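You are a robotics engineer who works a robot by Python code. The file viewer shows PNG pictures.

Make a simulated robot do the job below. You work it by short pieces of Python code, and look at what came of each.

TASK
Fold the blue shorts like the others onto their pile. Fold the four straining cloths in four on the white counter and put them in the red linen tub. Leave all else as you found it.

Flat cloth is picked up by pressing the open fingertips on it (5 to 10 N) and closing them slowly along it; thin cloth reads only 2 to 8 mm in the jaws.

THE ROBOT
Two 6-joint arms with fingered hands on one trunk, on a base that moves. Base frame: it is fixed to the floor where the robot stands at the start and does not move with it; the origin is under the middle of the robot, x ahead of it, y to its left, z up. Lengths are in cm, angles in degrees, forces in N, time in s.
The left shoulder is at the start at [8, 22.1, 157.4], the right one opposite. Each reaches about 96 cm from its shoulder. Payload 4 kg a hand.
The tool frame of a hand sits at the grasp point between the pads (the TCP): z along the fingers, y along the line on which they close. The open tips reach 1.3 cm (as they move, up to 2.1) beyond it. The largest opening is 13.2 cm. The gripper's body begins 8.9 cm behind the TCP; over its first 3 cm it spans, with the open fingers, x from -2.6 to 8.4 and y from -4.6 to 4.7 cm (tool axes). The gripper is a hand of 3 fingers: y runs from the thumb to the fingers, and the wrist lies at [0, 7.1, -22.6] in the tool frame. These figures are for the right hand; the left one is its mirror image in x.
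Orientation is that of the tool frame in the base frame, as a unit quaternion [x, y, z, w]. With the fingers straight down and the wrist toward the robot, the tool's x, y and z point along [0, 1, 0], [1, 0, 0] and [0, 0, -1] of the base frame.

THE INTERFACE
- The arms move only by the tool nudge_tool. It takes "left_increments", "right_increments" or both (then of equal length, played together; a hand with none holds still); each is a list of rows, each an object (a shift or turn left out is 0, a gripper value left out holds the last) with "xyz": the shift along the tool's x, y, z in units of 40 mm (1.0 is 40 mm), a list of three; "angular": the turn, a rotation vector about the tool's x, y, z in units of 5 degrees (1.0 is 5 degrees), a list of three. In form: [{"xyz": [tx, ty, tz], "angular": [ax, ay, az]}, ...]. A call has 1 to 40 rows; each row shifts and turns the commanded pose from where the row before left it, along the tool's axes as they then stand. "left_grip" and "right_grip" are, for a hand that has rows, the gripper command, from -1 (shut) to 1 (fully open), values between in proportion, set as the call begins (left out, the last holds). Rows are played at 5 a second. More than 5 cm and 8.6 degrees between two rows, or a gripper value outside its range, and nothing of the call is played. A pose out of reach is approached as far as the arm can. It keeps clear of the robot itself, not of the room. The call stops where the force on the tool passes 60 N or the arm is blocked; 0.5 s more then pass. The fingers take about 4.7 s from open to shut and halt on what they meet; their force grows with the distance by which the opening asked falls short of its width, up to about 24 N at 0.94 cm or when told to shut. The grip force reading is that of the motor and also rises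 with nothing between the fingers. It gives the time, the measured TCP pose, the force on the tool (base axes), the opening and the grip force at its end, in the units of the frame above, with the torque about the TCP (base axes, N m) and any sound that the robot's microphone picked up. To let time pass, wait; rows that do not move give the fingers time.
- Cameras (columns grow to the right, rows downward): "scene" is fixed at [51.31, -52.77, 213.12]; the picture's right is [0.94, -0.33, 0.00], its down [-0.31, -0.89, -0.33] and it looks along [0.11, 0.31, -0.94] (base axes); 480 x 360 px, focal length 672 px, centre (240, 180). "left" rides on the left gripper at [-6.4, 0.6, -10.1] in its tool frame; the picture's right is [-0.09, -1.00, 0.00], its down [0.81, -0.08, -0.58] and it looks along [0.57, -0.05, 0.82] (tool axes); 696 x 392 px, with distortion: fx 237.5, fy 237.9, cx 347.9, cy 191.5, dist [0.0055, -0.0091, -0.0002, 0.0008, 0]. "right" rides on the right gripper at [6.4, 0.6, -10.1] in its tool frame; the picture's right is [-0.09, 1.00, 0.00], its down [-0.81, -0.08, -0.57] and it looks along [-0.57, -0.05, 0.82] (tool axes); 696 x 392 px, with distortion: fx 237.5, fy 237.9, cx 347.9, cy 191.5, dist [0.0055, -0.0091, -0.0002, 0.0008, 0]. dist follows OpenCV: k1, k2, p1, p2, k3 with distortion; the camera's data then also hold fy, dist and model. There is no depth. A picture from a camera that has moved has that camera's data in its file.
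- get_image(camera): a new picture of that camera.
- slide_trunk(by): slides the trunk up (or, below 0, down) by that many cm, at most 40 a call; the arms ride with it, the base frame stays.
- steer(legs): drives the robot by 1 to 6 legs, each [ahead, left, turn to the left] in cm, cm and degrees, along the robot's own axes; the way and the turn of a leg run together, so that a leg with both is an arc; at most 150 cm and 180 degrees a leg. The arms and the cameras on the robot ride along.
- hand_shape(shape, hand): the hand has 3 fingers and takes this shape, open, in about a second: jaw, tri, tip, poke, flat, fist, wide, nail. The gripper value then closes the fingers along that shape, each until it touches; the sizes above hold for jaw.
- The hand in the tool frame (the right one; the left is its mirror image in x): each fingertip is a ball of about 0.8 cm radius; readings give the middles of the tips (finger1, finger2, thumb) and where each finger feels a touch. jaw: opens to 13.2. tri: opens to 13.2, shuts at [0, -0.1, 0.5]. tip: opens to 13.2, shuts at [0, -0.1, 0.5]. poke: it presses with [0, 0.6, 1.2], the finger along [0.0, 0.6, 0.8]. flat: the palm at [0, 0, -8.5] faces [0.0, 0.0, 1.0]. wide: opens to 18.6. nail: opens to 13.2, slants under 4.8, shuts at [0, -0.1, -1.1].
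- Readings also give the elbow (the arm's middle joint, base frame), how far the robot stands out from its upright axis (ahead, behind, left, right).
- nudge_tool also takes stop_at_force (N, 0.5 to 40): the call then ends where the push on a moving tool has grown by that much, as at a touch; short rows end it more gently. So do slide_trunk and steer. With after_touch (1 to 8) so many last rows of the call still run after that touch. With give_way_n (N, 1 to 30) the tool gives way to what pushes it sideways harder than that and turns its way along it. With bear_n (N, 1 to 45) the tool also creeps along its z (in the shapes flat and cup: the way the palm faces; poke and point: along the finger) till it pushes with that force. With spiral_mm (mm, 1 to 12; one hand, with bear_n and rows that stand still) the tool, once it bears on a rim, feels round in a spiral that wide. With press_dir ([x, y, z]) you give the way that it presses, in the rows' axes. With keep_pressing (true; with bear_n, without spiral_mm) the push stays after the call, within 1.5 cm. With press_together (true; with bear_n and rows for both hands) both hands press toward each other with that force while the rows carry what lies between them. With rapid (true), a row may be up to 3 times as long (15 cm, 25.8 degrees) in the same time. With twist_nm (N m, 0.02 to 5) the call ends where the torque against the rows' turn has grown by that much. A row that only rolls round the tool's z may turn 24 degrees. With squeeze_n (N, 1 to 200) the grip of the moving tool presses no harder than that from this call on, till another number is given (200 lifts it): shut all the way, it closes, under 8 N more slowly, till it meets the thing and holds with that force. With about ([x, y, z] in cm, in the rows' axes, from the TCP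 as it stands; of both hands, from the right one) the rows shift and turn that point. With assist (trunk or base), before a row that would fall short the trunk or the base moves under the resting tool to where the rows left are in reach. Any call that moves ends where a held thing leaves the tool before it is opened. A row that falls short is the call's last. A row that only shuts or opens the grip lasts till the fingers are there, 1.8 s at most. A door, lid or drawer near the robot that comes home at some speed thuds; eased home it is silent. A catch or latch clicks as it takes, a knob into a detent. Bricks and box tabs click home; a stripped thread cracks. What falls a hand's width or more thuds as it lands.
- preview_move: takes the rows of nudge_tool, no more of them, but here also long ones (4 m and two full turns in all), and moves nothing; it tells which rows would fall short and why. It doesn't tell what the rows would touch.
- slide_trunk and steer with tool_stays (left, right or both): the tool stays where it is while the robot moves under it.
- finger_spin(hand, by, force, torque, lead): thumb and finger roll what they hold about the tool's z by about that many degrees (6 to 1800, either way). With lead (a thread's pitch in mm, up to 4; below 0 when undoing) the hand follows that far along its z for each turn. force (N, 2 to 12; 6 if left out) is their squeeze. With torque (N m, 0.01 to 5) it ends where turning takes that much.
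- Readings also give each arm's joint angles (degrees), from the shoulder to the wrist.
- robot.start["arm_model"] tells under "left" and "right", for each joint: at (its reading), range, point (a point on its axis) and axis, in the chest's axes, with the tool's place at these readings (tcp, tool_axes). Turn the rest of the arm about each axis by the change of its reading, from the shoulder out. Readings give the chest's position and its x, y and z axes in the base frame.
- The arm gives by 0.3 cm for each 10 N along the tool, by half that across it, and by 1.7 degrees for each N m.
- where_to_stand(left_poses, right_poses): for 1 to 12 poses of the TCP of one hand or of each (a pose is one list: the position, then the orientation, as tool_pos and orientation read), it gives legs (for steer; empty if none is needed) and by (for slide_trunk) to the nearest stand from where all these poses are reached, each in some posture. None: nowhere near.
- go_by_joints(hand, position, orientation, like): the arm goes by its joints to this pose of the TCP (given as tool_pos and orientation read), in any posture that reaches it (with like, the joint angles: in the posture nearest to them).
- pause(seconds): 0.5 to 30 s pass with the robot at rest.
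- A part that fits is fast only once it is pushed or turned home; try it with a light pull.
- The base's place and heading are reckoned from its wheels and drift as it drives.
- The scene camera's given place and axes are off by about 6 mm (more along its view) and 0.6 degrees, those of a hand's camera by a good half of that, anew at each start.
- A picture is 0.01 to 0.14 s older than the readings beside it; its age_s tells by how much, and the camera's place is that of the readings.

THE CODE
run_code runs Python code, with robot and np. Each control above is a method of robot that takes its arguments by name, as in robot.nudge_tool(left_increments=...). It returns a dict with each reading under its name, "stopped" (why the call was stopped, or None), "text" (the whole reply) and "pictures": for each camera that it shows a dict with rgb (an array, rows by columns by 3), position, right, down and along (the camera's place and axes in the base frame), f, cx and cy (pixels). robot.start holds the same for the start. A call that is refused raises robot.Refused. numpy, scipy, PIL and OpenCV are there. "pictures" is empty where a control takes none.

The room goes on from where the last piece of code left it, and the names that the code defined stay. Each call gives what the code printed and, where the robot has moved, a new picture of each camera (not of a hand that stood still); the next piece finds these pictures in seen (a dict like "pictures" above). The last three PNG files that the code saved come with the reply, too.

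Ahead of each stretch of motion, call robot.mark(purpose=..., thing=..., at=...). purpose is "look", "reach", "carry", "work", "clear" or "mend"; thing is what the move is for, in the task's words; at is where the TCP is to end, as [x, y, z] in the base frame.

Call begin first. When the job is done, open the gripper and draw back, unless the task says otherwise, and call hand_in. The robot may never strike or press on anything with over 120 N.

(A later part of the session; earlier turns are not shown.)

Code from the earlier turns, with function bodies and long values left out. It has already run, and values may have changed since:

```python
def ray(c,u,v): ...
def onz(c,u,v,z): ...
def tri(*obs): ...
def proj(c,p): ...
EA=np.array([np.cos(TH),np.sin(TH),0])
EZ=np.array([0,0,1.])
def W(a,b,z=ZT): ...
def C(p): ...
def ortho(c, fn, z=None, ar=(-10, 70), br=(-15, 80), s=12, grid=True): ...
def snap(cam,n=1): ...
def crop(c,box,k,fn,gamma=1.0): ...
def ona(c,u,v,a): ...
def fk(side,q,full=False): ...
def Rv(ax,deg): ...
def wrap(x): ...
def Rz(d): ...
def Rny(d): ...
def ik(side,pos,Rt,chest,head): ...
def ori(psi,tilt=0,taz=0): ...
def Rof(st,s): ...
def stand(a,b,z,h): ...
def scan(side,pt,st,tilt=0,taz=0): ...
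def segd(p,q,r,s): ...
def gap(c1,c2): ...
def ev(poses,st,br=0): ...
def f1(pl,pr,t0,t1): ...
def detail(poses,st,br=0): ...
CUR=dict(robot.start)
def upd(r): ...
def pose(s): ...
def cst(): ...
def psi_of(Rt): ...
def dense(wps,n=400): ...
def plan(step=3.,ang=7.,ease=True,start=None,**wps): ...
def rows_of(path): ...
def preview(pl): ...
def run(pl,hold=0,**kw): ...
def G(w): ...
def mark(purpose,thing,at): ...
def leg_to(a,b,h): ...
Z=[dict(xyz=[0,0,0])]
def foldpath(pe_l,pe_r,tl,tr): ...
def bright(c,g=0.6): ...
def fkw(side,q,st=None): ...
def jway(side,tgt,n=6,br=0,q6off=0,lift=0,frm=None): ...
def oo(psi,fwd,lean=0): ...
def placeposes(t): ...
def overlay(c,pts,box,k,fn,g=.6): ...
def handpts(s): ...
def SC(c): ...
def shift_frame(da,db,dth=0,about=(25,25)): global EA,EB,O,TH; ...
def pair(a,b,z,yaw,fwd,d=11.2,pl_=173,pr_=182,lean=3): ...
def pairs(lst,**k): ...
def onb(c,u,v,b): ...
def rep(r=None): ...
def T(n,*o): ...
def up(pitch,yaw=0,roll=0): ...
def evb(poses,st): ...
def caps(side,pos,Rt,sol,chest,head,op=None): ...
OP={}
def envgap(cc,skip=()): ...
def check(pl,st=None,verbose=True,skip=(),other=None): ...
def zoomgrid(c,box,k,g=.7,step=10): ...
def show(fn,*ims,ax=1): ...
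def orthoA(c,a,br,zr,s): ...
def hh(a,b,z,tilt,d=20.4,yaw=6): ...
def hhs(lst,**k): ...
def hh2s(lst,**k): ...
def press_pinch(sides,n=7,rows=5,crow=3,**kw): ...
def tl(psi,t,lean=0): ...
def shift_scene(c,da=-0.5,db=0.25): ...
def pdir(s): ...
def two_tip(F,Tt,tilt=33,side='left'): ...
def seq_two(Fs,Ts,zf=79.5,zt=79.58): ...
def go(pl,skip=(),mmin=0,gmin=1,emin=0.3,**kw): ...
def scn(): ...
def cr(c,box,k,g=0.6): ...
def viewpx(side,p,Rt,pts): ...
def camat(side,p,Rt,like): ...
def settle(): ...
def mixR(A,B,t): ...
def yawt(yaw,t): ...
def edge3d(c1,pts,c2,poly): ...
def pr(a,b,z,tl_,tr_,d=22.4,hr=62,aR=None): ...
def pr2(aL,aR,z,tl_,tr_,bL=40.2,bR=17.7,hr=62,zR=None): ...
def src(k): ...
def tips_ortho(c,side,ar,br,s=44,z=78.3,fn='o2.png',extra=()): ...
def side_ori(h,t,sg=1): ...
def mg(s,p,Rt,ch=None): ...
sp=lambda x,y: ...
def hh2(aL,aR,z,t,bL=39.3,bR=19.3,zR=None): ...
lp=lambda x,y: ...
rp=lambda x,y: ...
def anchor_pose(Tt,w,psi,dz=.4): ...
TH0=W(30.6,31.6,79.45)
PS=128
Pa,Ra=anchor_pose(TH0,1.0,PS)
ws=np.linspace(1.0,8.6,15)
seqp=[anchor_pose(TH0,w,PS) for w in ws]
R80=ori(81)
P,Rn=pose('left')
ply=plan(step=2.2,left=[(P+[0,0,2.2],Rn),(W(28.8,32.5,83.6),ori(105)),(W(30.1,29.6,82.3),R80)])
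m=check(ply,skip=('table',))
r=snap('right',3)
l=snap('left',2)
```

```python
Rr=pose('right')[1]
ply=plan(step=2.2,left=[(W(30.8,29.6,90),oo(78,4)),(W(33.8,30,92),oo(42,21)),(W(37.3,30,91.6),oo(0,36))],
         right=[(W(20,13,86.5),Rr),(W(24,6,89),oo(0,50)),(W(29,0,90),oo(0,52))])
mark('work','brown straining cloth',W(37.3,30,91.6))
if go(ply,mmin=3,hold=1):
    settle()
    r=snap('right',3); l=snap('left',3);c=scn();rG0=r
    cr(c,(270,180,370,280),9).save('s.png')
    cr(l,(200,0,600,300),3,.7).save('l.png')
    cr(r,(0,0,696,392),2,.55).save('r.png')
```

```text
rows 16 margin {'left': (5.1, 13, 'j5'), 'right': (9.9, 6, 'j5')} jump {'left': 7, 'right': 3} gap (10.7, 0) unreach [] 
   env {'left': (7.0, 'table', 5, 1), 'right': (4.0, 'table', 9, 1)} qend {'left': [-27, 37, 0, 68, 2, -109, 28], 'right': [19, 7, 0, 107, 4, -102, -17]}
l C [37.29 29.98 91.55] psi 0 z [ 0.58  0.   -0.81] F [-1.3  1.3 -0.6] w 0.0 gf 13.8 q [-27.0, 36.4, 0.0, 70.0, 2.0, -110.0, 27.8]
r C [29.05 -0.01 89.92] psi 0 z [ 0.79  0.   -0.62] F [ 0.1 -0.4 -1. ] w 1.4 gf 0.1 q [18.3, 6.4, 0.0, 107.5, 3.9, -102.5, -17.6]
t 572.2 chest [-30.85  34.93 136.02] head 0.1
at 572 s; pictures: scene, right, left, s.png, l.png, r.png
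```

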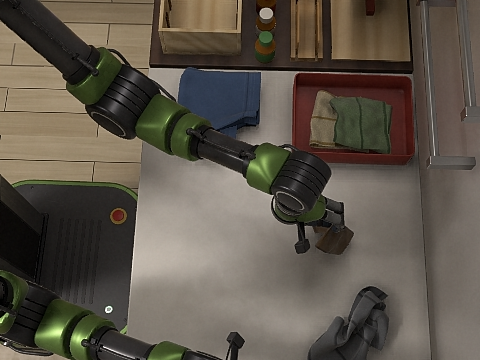

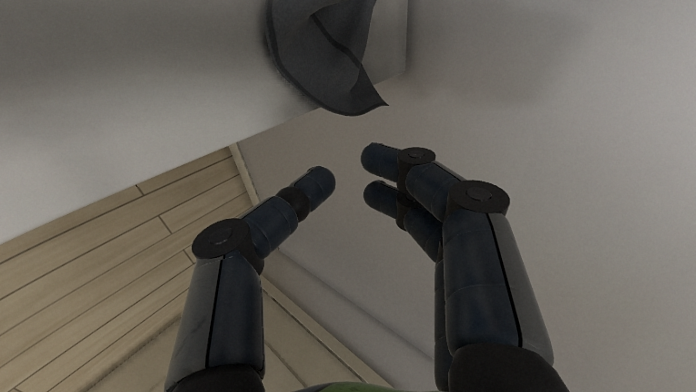

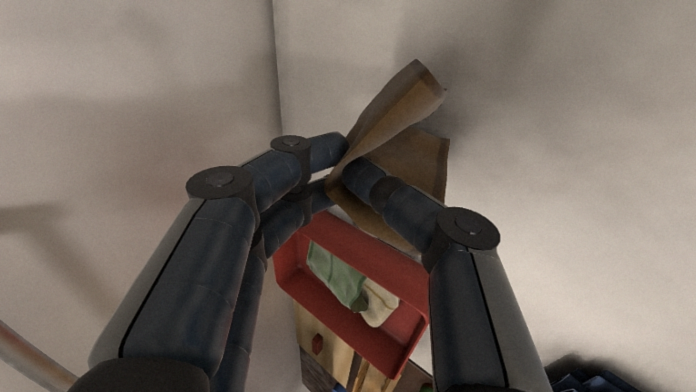

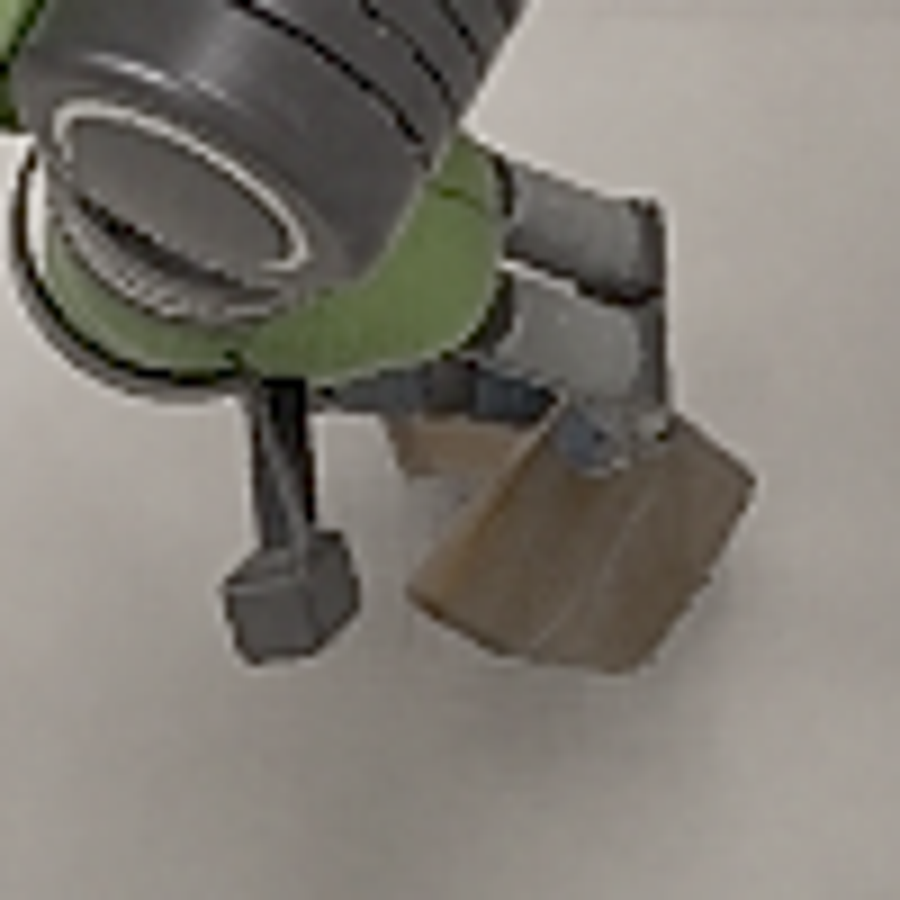

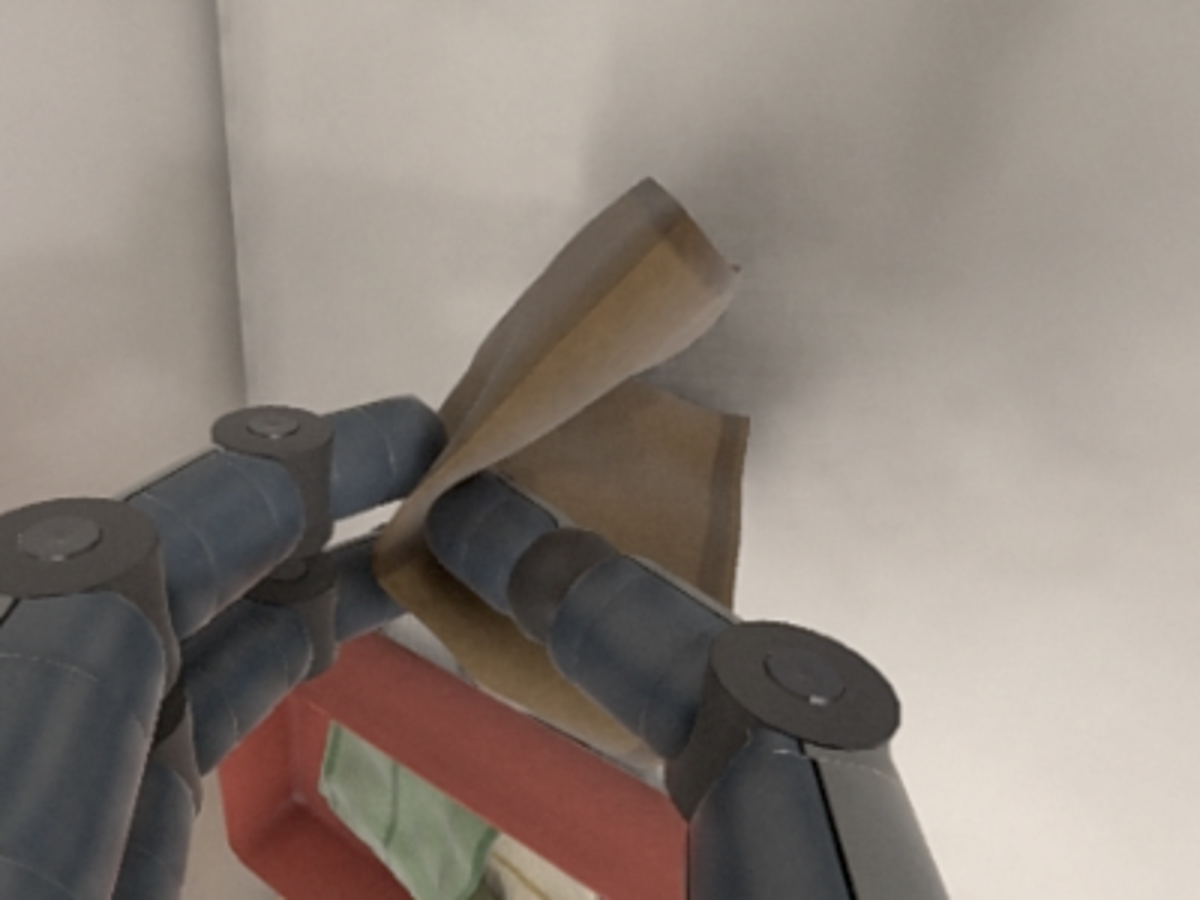

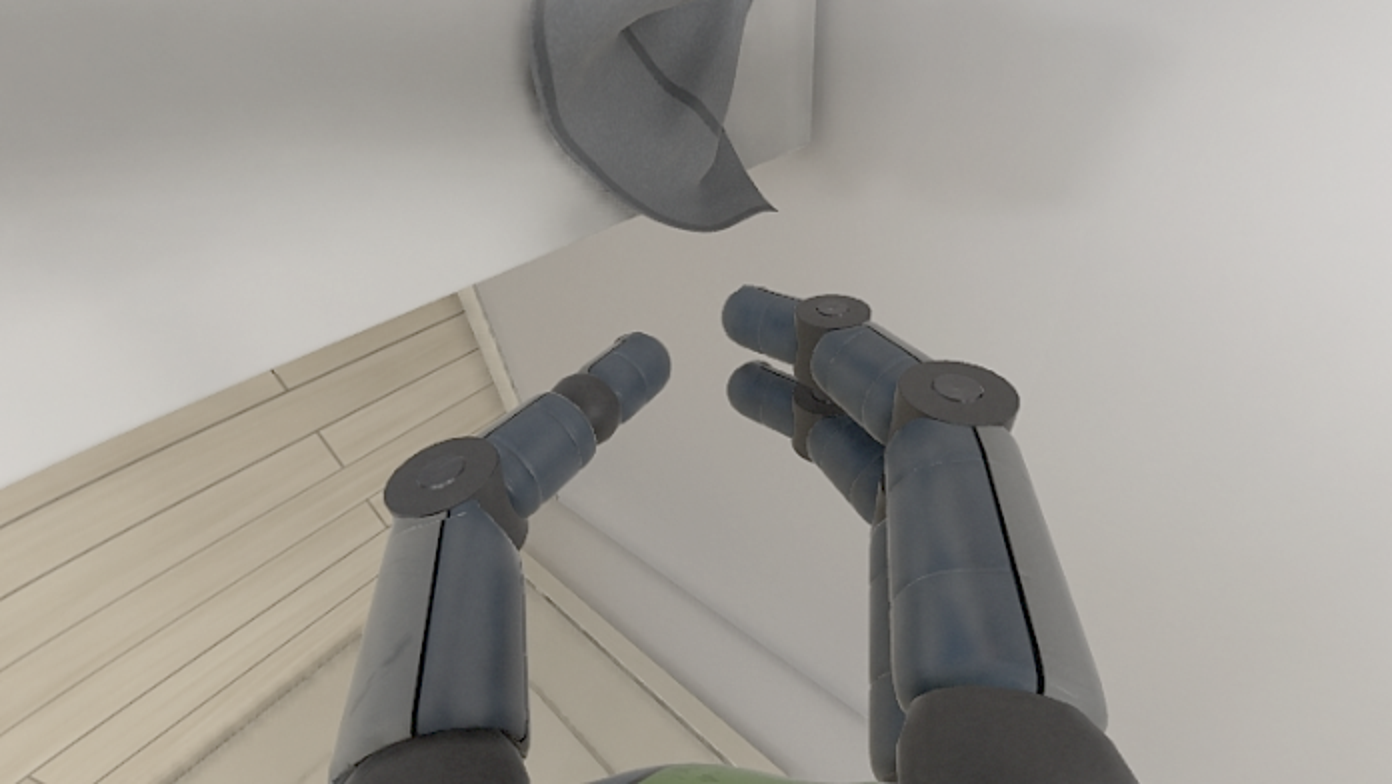

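```python
sp=lambda x,y:(270+x/9,180+y/9);lp=lambda x,y:(200+x/3,y/3)
T('hemBottom',(l,*lp(748,418)),(c,*sp(410,478)))
T('creaseTop',(l,*lp(650,178)),(c,*sp(408,597)))
T('creaseBot',(l,*lp(740,268)),(c,*sp(630,672)))
T('creaseBot2',(l,*lp(740,268)),(c,*sp(530,660)))
l=snap('left',6);cr(l,(320,40,480,280),5,.6).save('l.png')
```

```text
hemBottom [35.93 31.65 76.65] [0.04, 0.04]
creaseTop [33.63 24.05 95.79] [0.12, 0.12]
creaseBot [44.07 32.24 51.95] [0.77, 0.77]
creaseBot2 [39.35 28.78 69.97] [0.21, 0.21]
at 572 s; pictures: l.png
```

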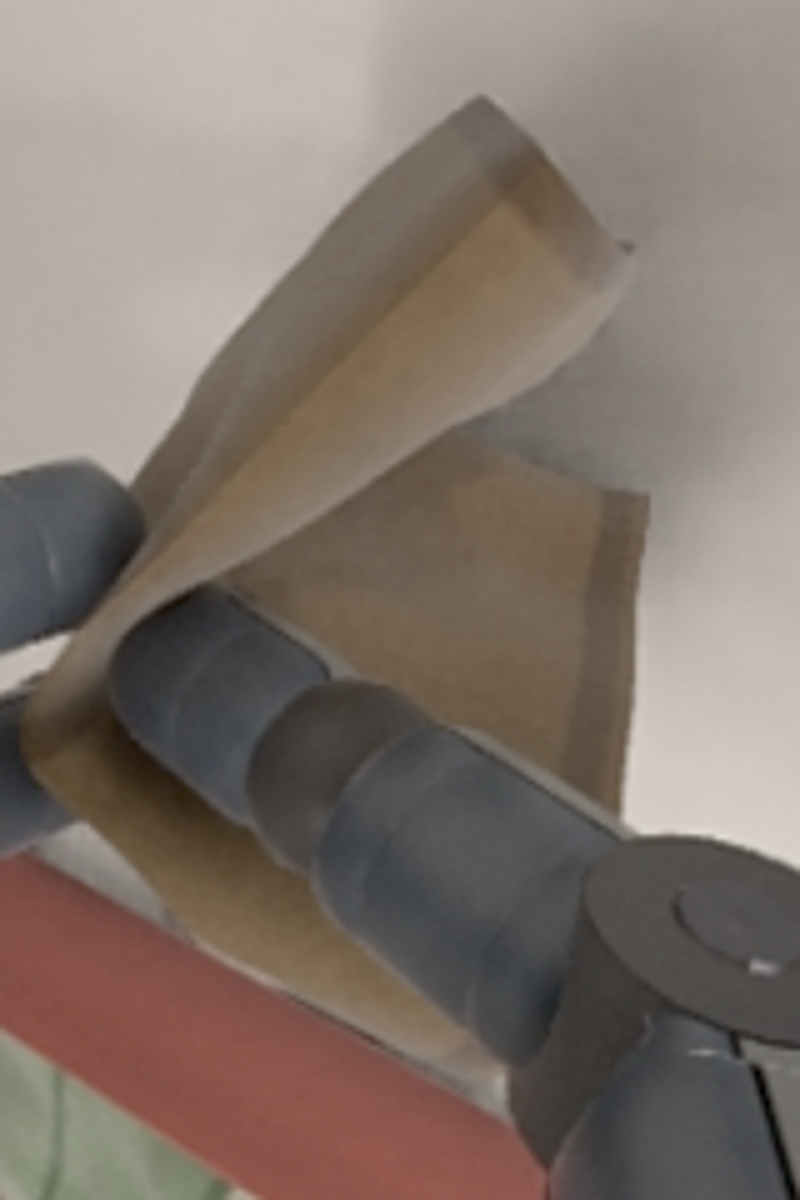

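```python
for nm,cam,uv,zs in [('hemBot',l,(449.5,139),(79,80.5)),('hemBot s',c,sp(410,478),(79,80.5)),('botEdge',l,(411,126),(79,80.5)),('hemTop',l,(420,255),(88,90)),('hemMid',l,(444,205),(83,85)),
    ('crTop',l,(416.5,59),(89,91)),('crTop s',c,sp(408,597),(89,91)),('crBot s',c,sp(630,672),(80,82)),('cenBot s',c,sp(755,483),(80,82)),('tiny',l,(446,89),(79,81)),('s390',c,sp(385,420),(79,83))]:
    print(nm,[C(onz(cam,*uv,z)) for z in zs])
```

```text
hemBot [array([35.54, 30.79, 79.  ]), array([35.29, 30.27, 80.5 ])]
hemBot s [array([35.64, 31.05, 79.  ]), array([35.47, 30.65, 80.5 ])]
botEdge [array([39.14, 30.67, 79.  ]), array([38.62, 30.17, 80.5 ])]
hemTop [array([33.25, 35.72, 88.  ]), array([33.03, 33.7 , 90.  ])]
hemMid [array([33.54, 34.55, 83.  ]), array([33.35, 33.26, 85.  ])]
crTop [array([36.2 , 24.52, 89.  ]), array([35.42, 24.35, 91.  ])]
crTop s [array([34.44, 25.82, 89.  ]), array([34.22, 25.33, 91.  ])]
crBot s [array([40.39, 26.39, 80.  ]), array([40.09, 25.93, 82.  ])]
cenBot s [array([43.35, 30.82, 80.  ]), array([43.01, 30.29, 82.  ])]
tiny [array([37.09, 27.07, 79.  ]), array([36.6 , 26.74, 81.  ])]
s390 [array([35.09, 32.41, 79.  ]), array([34.66, 31.31, 83.  ])]
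at 572 s; pictures: none, as the robot has not moved
```

```python
ply=plan(step=1.3,left=[(W(37.6,30,94.2),oo(0,40))])
if go(ply,mmin=2,hold=2):
    settle()
    l=snap('left',4);c=scn()
    cr(c,(280,180,370,270),10).save('s.png')
    cr(l,(300,20,500,300),4,.6).save('l.png')
```

```text
rows 4 margin {'left': (5.1, 4, 'j5')} jump {'left': 2} gap (15.7, 0) unreach [] 
   env {'left': (10.6, 'grey', 7, 1)} qend {'left': [-28, 36, 0, 74, 0, -110, 28]}
l C [37.58 29.96 94.22] psi 0 z [ 0.64 -0.   -0.77] F [-1.3  1.5 -1.2] w 0.0 gf 14.1 q [-27.6, 35.2, 0.0, 75.8, 0.2, -110.7, 27.8]
r C [29.06  0.01 89.9 ] psi 0 z [ 0.79  0.   -0.62] F [ 0.  -0.3 -0.9] w 1.4 gf 0.2 q [18.3, 6.4, 0.0, 107.5, 3.9, -102.5, -17.6]
t 573.5 chest [-30.85  34.93 136.02] head 0.1
at 574 s; pictures: scene, left, s.png, l.png
```

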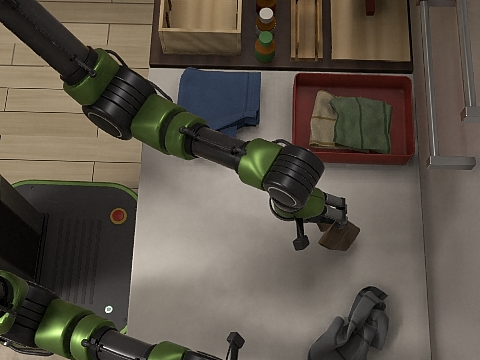

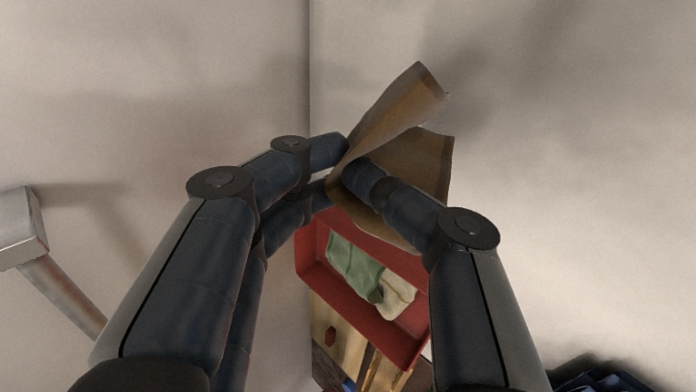

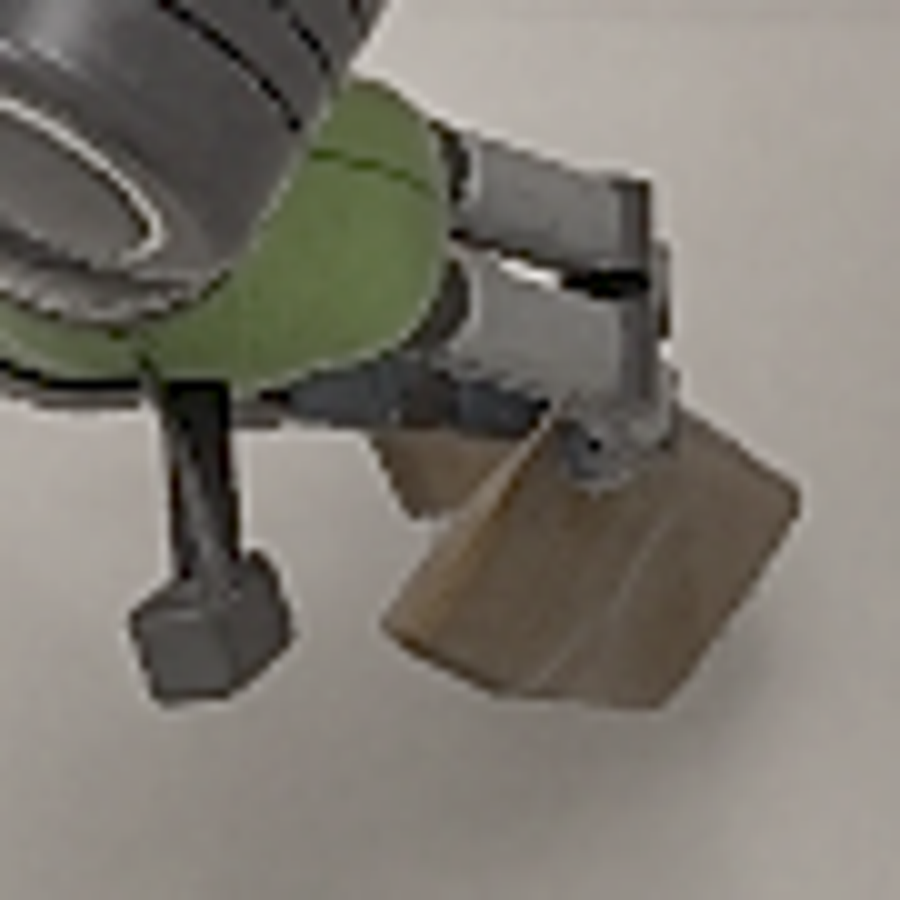

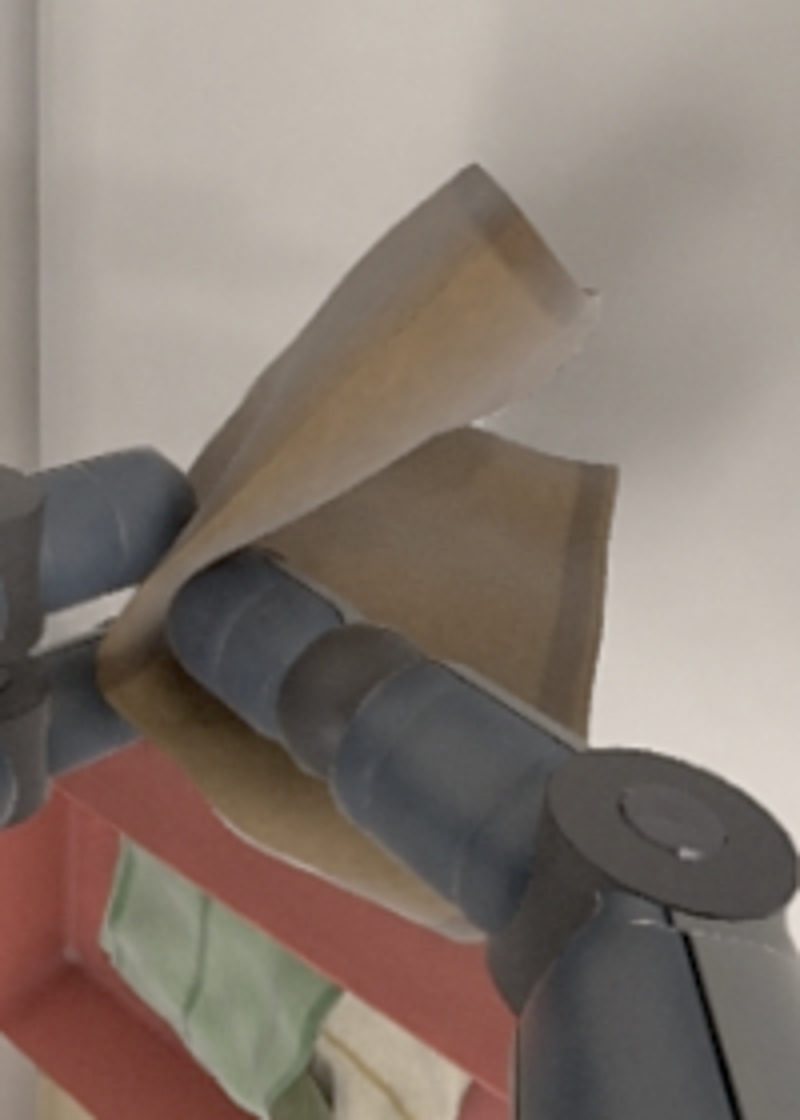

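```python
def sl(a,b,z,lean,fwd=3,psi=90): return (W(a,b,z),oo(psi,fwd,-lean))
turn=[(W(36.3,28.5,94),oo(45,22,-4)),sl(35,27,93,18,5,86)]
ply=plan(step=2.2,left=turn);check(ply)
lay=[sl(35,27.4,90.6,23),sl(35,29.3,88,27),sl(35,32.2,85.1,31),sl(35,34.8,82.7,35),sl(35,36.8,81.0,38)]
check(plan(start={'left':turn[-1]},left=lay))
tub=[sl(35,34.5,85.3,36),sl(35.5,35,92.5,30),sl(37,43,98,25),sl(38.3,52,98,22),sl(38.3,54.3,94,22)]
check(plan(start={'left':lay[-1]},left=tub))
lay2=[sl(38.3,55.5,91.3,25),sl(38.3,58.2,88.5,28),sl(38.3,60.8,86.2,30),sl(38.3,62.8,84.6,30)]
check(plan(start={'left':tub[-1]},left=lay2))
```

```text
rows 16 margin {'left': (4.9, 2, 'j5')} jump {'left': 6} gap (16.1, 0) unreach [] 
   env {'left': (9.7, 'grey', 9, 16)} qend {'left': [-16, 36, 0, 67, 55, -84, 102]}
rows 7 margin {'left': (15.7, 7, 'j3')} jump {'left': 8} gap (18.7, 0) unreach [] 
   env {'left': (0.8, 'table', 5, 7)} qend {'left': [-1, 39, 0, 31, 79, -85, 68]}
rows 14 margin {'left': (10.8, 12, 'j5')} jump {'left': 9} gap (26.7, 4) unreach [] 
   env {'left': (1.9, 'table', 5, 1)} qend {'left': [11, 41, 0, 58, 63, -103, 90]}
rows 6 margin {'left': (3.5, 4, 'j5')} jump {'left': 20} gap (32.2, 4) unreach [('l', 5), ('l', 6)] 
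   env {'left': (2.8, 'stuff', 2, 4)} qend {'left': [18, 54, 0, 18, 65, -99, 64]}
at 574 s; pictures: none, as the robot has not moved
```

```python
ch,hd=cst()
def lay_line(cen,psi,z0,lean=(22,25,28,30,30),fwd=0):
    """poses that lay the pad ridge-down, moving along heading psi; cen = middle of the pad"""
    d=np.array([np.cos(np.radians(psi)),np.sin(np.radians(psi))]);out=[]
    for s_,h,le in zip((-3.2,-2,.7,3.3,5.3),(12.3,9.6,6.8,4.5,2.9),lean):
        q=np.array(cen)+s_*d;out.append((W(q[0],q[1],z0+h),Rv(np.cross(-EZ,EA),fwd)@ori(psi,le,psi+180)))
    return out
for psi in (90,165):
  for cen in ((38.3,57.5),(48.5,57.5)):
    for fwd in ((0,12,22) if psi==90 else (0,10)):
      for dz in (0,-8,-16):
        ps=lay_line(cen,psi,81.7,fwd=fwd);res=[];eg=[]
        for p,Rt in ps:
            so=ik('left',p,Rt,ch+[0,0,dz],hd)
            if not so: res.append(None);continue
            x=min(so,key=lambda x:np.abs(x[0]-np.array([0,40,0,60,40,-90,psi])).sum());res.append(round(x[1]));eg.append(envgap(caps('left',p,Rt,x,ch+[0,0,dz],hd)))
        print(psi,cen,fwd,dz,res,min(eg) if eg else None)
```

```text
90 (38.3, 57.5) 0 0 [12, 13, 14, None, None] (5.1, 'rail1', 3)
90 (38.3, 57.5) 0 -8 [7, 8, 8, 8, 9] (-0.7, 'stuff', 2)
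90 (38.3, 57.5) 0 -16 [3, 4, 4, 3, 3] (-0.7, 'stuff', 2)
90 (38.3, 57.5) 12 0 [14, 15, 14, 15, None] (1.4, 'stuff', 2)
90 (38.3, 57.5) 12 -8 [10, 10, 9, 9, 8] (-0.9, 'stuff', 2)
90 (38.3, 57.5) 12 -16 [6, 7, 6, 5, 4] (-0.9, 'stuff', 2)
90 (38.3, 57.5) 22 0 [17, 17, 16, 15, 15] (-1.3, 'stuff', 2)
90 (38.3, 57.5) 22 -8 [13, 13, 12, 10, 10] (-1.3, 'stuff', 2)
90 (38.3, 57.5) 22 -16 [9, 9, 8, 7, 6] (-1.3, 'stuff', 2)
90 (48.5, 57.5) 0 0 [None, None, None, None, None] None
90 (48.5, 57.5) 0 -8 [None, None, None, None, None] None
90 (48.5, 57.5) 0 -16 [None, None, None, None, None] None
90 (48.5, 57.5) 12 0 [None, None, None, None, None] None
90 (48.5, 57.5) 12 -8 [17, None, None, None, None] (-1.4, 'rail1', 3)
90 (48.5, 57.5) 12 -16 [15, 16, None, None, None] (-1.4, 'rail1', 3)
90 (48.5, 57.5) 22 0 [19, None, None, None, None] (-1.1, 'rail1', 3)
90 (48.5, 57.5) 22 -8 [21, 21, None, None, None] (-1.1, 'rail1', 3)
90 (48.5, 57.5) 22 -16 [16, 17, 16, 9, None] (-1.1, 'rail1', 3)
165 (38.3, 57.5) 0 0 [14, 18, 23, 28, 25] (-0.6, 'tubN', 5)
165 (38.3, 57.5) 0 -8 [9, 12, 16, 20, 22] (-0.6, 'tubN', 5)
165 (38.3, 57.5) 0 -16 [6, 7, 10, 13, 14] (-0.6, 'tubN', 5)
165 (38.3, 57.5) 10 0 [20, 27, 28, 24, 21] (-0.7, 'tubN', 5)
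165 (38.3, 57.5) 10 -8 [14, 18, 24, 25, 22] (-0.7, 'tubN', 5)
165 (38.3, 57.5) 10 -16 [9, 12, 16, 20, 23] (-0.7, 'tubN', 5)
165 (48.5, 57.5) 0 0 [19, 23, 29, 34, 37] (0.4, 'rail1', 2)
165 (48.5, 57.5) 0 -8 [13, 16, 19, 22, 24] (0.4, 'rail1', 2)
165 (48.5, 57.5) 0 -16 [9, 11, 13, 15, 16] (0.4, 'rail1', 2)
165 (48.5, 57.5) 10 0 [26, 34, 45, 40, 37] (2.0, 'stuff', 3)
165 (48.5, 57.5) 10 -8 [18, 22, 28, 34, 37] (2.0, 'stuff', 3)
165 (48.5, 57.5) 10 -16 [13, 15, 19, 23, 24] (2.0, 'stuff', 3)
at 574 s; pictures: none, as the robot has not moved
```

```python
mark('work','brown straining cloth',W(35,36.8,81))
if go(ply,mmin=2,hold=1):
    settle()
    l=snap('left',3);c=scn()
    cr(c,(270,190,370,290),9).save('s.png')
    cr(l,(220,20,520,300),4,.6).save('l.png')
```

```text
rows 16 margin {'left': (4.9, 2, 'j5')} jump {'left': 6} gap (16.1, 0) unreach [] 
   env {'left': (9.7, 'grey', 9, 16)} qend {'left': [-16, 36, 0, 67, 55, -84, 102]}
l C [35.03 27.02 92.97] psi 84 z [ 0.08 -0.31 -0.95] F [ 0.2 -0.  -0.2] w 0.0 gf 13.8 q [-15.8, 35.5, 0.0, 68.5, 55.1, -84.2, 103.1]
r C [29.06  0.03 89.92] psi 0 z [ 0.79  0.   -0.62] F [ 0.1 -0.5 -0.8] w 1.4 gf 0.1 q [18.3, 6.4, 0.0, 107.5, 3.9, -102.5, -17.6]
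t 577.3 chest [-30.84  34.98 136.02] head 0.1
at 577 s; pictures: scene, left, s.png, l.png
```

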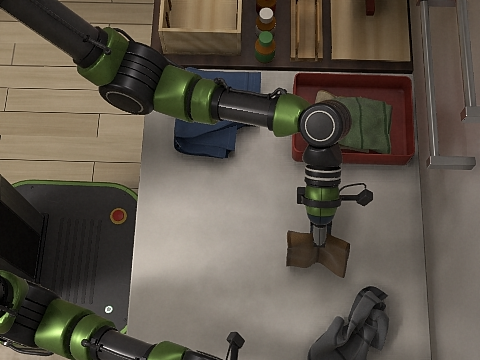

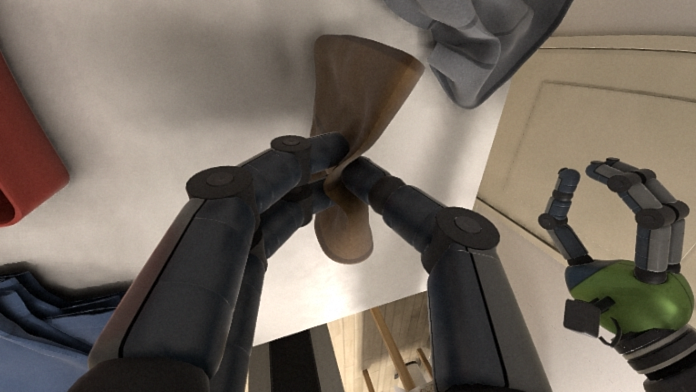

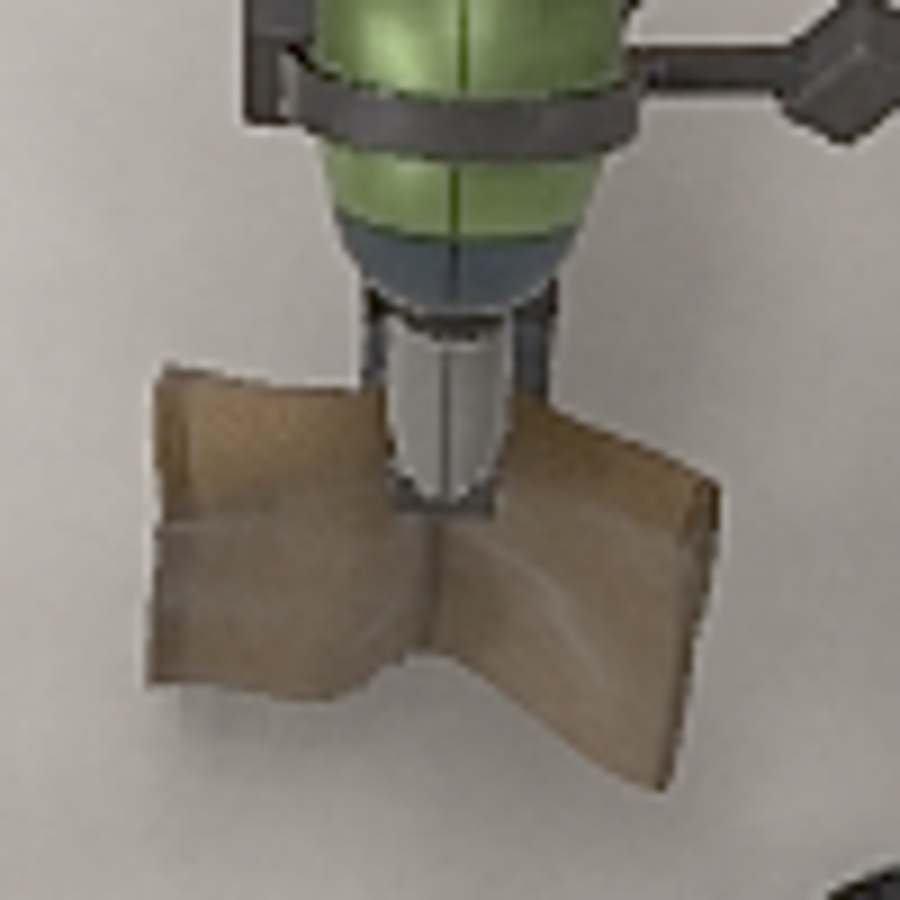

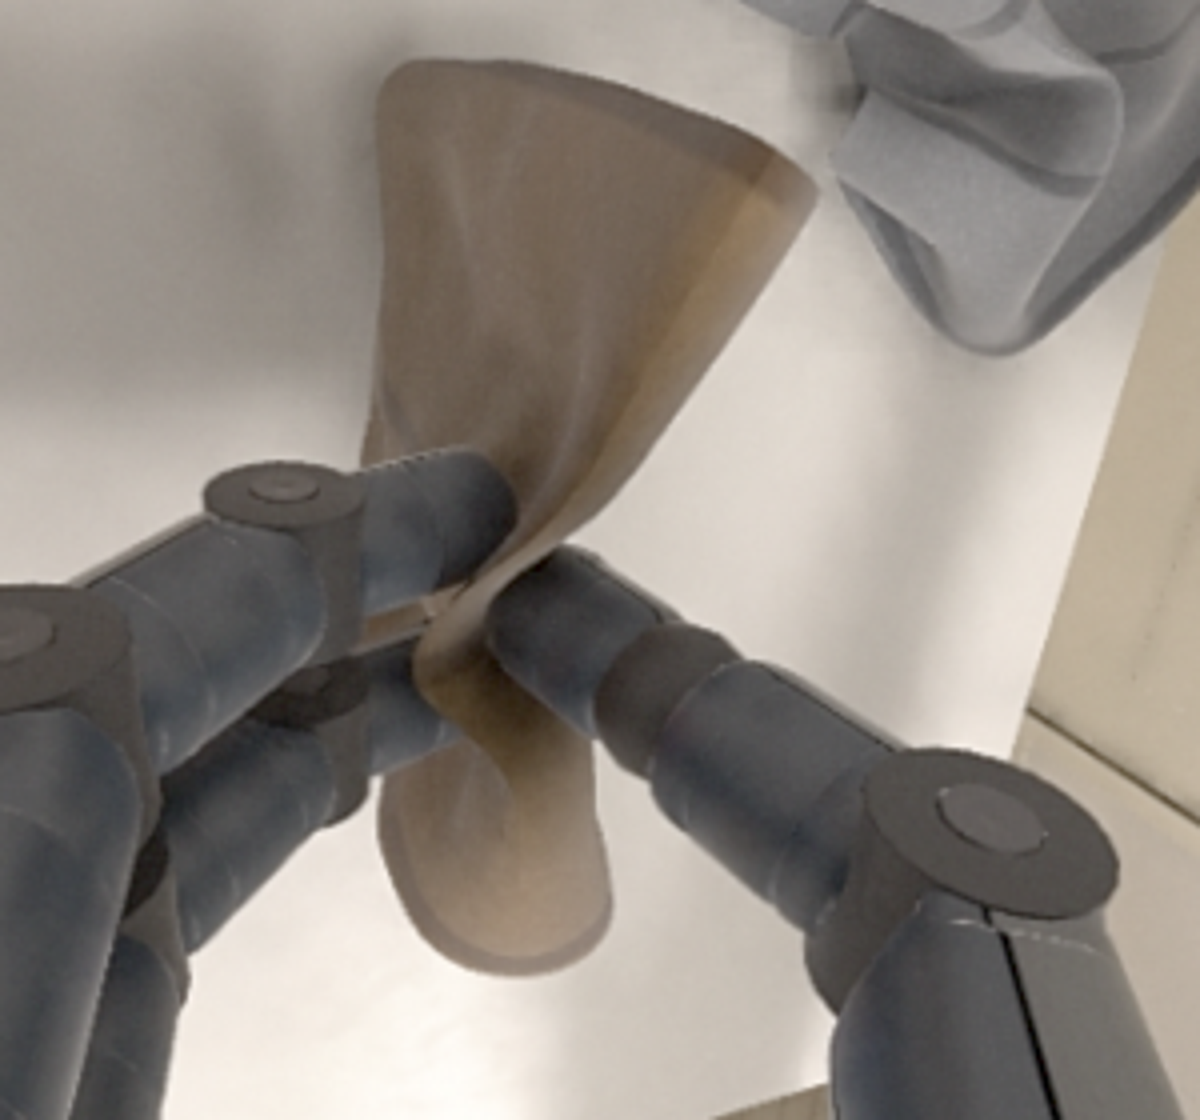

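```python
lay=[sl(35,27.8,90.8,23,4,87),sl(35,30,88.2,27,3,88),sl(35,32.8,85.3,31),sl(35,35.3,82.8,35),sl(35,37.2,81.1,38)]
if go(plan(step=1.6,left=lay),mmin=2):
    settle()
    l=snap('left',3);c=scn()
    ortho(c,'o.png',z=79,ar=(22,48),br=(18,44),s=34)
    cr(l,(220,0,560,300),4,.6).save('l.png')
```

```text
rows 12 margin {'left': (16.4, 12, 'j3')} jump {'left': 5} gap (18.8, 0) unreach [] 
   env {'left': (0.9, 'table', 5, 12)} qend {'left': [-1, 39, 0, 31, 79, -85, 68]}
l C [35.06 37.24 81.21] psi 88 z [ 0.05 -0.61 -0.79] F [ 0.9 -0.7 -0.9] w 0.0 gf 13.6 q [-0.3, 36.4, 0.0, 37.4, 78.7, -85.3, 70.8]
r C [29.07  0.06 89.93] psi 0 z [ 0.79  0.   -0.62] F [-0.  -0.4 -0.5] w 1.4 gf 0.0 q [18.3, 6.4, 0.0, 107.5, 3.9, -102.5, -17.6]
t 580.3 chest [-30.82  35.03 136.02] head 0.1
at 580 s; pictures: scene, left, o.png, l.png
```

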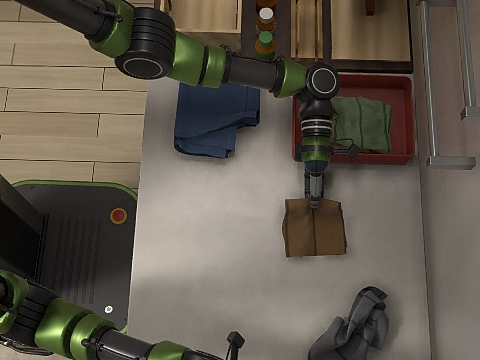

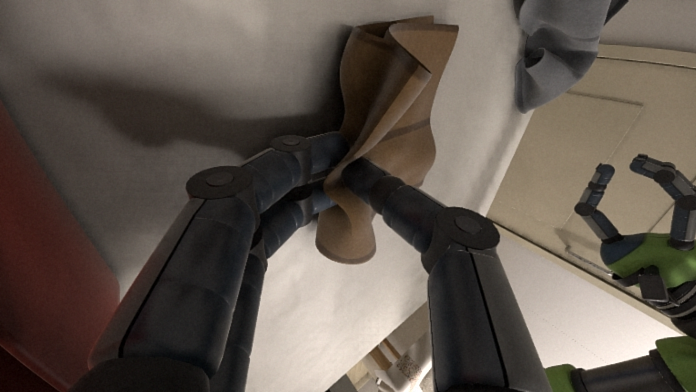

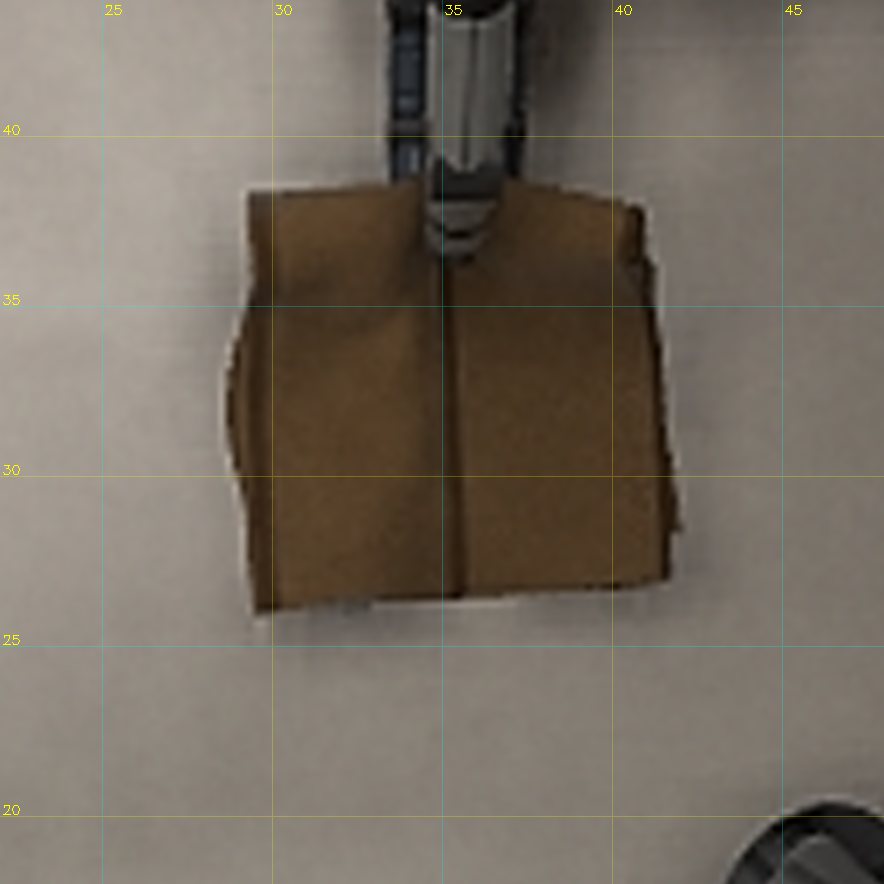

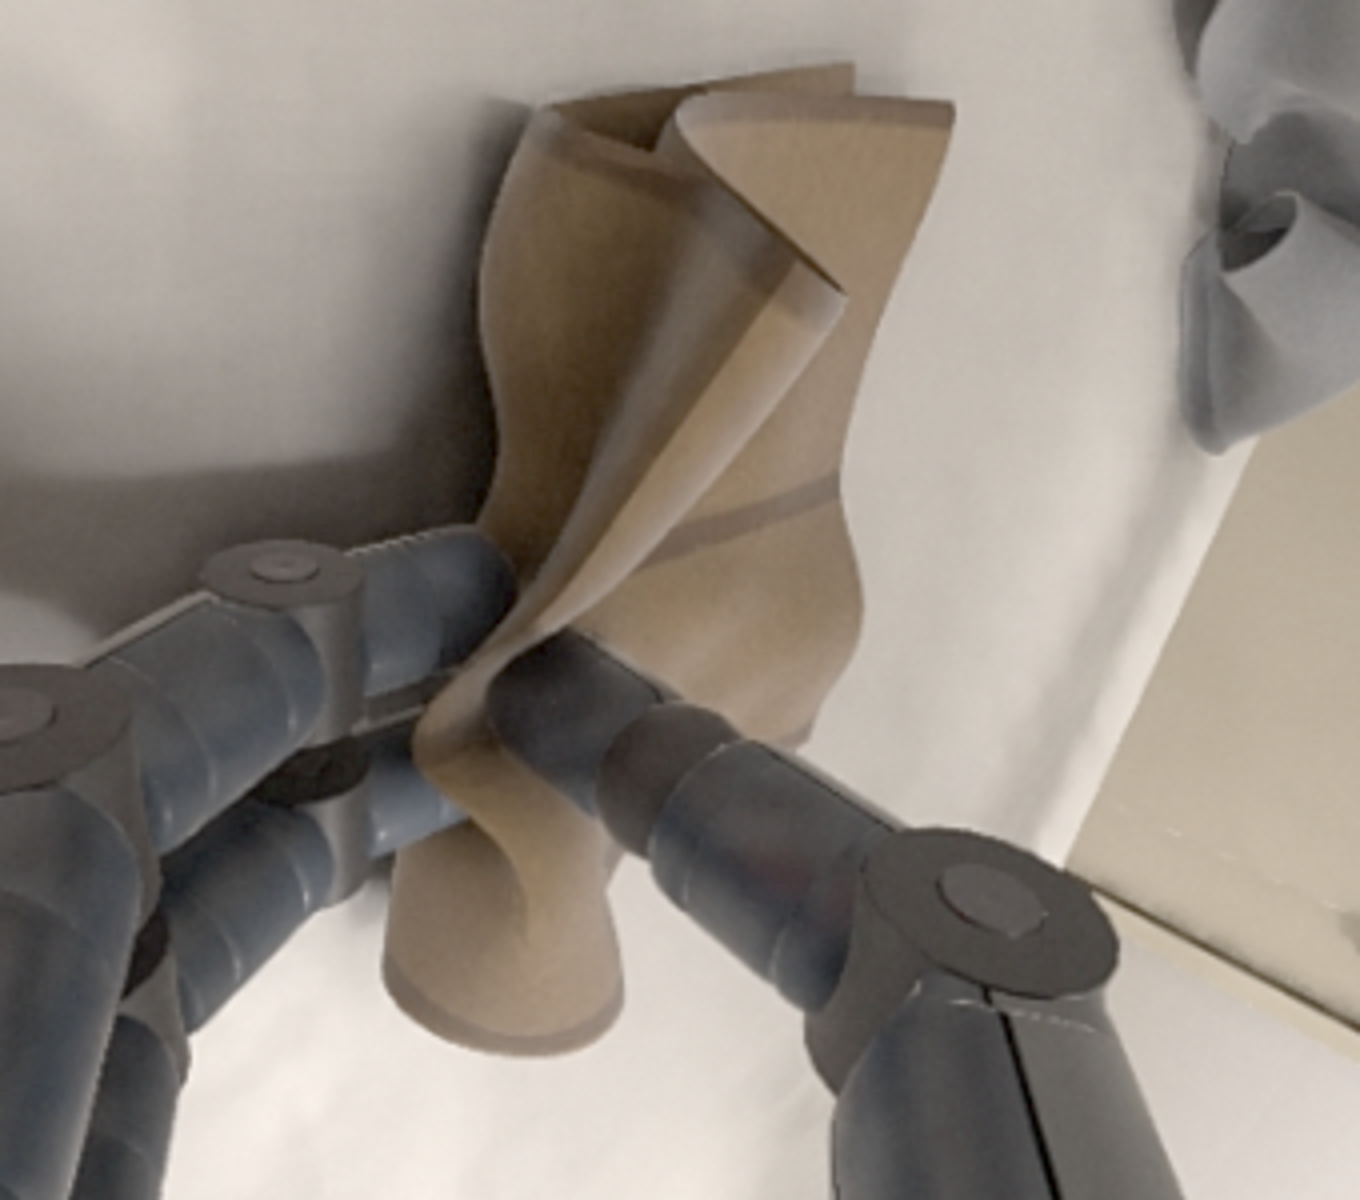

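```python
def tl(a,b,z,lean,psi=172): return (W(a,b,z),ori(psi,lean,psi+180))
for psi in (168,172,176):
    tub=[sl(35,35.8,85.3,35),tl(35.5,36.5,92.3,27,98),tl(38.5,45.5,98,23,133),tl(41.3,55,98,22,psi-5),tl(41.7,56.5,95,22,psi)]
    lay2=[tl(41.5,56.6,92.7,23,psi),tl(40,56.8,90.6,25,psi),tl(37.7,57.1,88.1,27,psi),tl(35.7,57.3,86.1,28,psi),tl(34.4,57.5,85,28,psi)]
    print(psi);check(plan(step=2.6,left=tub));check(plan(start={'left':tub[-1]},left=lay2))
```

```text
168
rows 17 margin {'left': (8.7, 17, 'j6')} jump {'left': 9} gap (27.9, 4) unreach [] 
   env {'left': (2.1, 'table', 5, 1)} qend {'left': [2, 22, 0, 92, 16, -54, 163]}
rows 6 margin {'left': (9.7, 1, 'j6')} jump {'left': 4} gap (32.2, 6) unreach [] 
   env {'left': (0.4, 'tubN', 5, 6)} qend {'left': [5, 5, 0, 95, 27, -36, 151]}
172
rows 17 margin {'left': (2.9, 17, 'j6')} jump {'left': 9} gap (27.9, 4) unreach [] 
   env {'left': (2.2, 'table', 5, 1)} qend {'left': [1, 22, 0, 92, 11, -53, 169]}
rows 6 margin {'left': (3.6, 1, 'j6')} jump {'left': 4} gap (32.2, 6) unreach [] 
   env {'left': (0.5, 'tubN', 5, 6)} qend {'left': [3, 5, 0, 96, 19, -34, 160]}
176
rows 18 margin {'left': (-3.0, 18, 'j6')} jump {'left': 9} gap (27.9, 4) unreach [] 
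   env {'left': (2.1, 'table', 5, 1)} qend {'left': [0, 22, 0, 93, 5, -52, 175]}
rows 6 margin {'left': (-2.7, 1, 'j6')} jump {'left': 4} gap (32.2, 6) unreach [] 
   env {'left': (0.5, 'tubN', 5, 6)} qend {'left': [2, 4, 0, 96, 10, -33, 169]}
at 580 s; pictures: none, as the robot has not moved
```

```python
psi=171
tub=[sl(35,35.8,85.3,35),tl(35.5,36.5,92.3,27,98),tl(38.5,45.5,98,23,133),tl(41.3,55,98,22,psi-5),tl(41.7,56.5,95.5,22,psi)]
mark('carry','brown straining cloth',W(34.4,57.5,85))
if go(plan(step=2.6,left=tub),mmin=2,hold=1):
    settle()
    l=snap('left',3);c=scn()
    cr(c,(280,55,430,185),7).save('s.png')
    cr(l,(150,0,560,320),3,.6).save('l.png')
```

```text
rows 17 margin {'left': (4.2, 17, 'j6')} jump {'left': 9} gap (27.9, 4) unreach [] 
   env {'left': (2.2, 'table', 5, 1)} qend {'left': [2, 22, 0, 93, 12, -54, 168]}
l C [41.74 56.54 95.45] psi 170 z [ 0.37 -0.06 -0.93] F [-0.4  1.  -0.4] w 0.0 gf 14.3 q [2.3, 21.7, 0.0, 93.9, 12.6, -54.7, 167.1]
r C [29.07  0.07 89.93] psi 0 z [ 0.79  0.   -0.62] F [-0.  -0.5 -1. ] w 1.4 gf 0.0 q [18.3, 6.4, 0.0, 107.5, 3.9, -102.5, -17.6]
t 584.7 chest [-30.86  35.04 136.02] head 0.1
at 587 s; pictures: scene, left, s.png, l.png
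```

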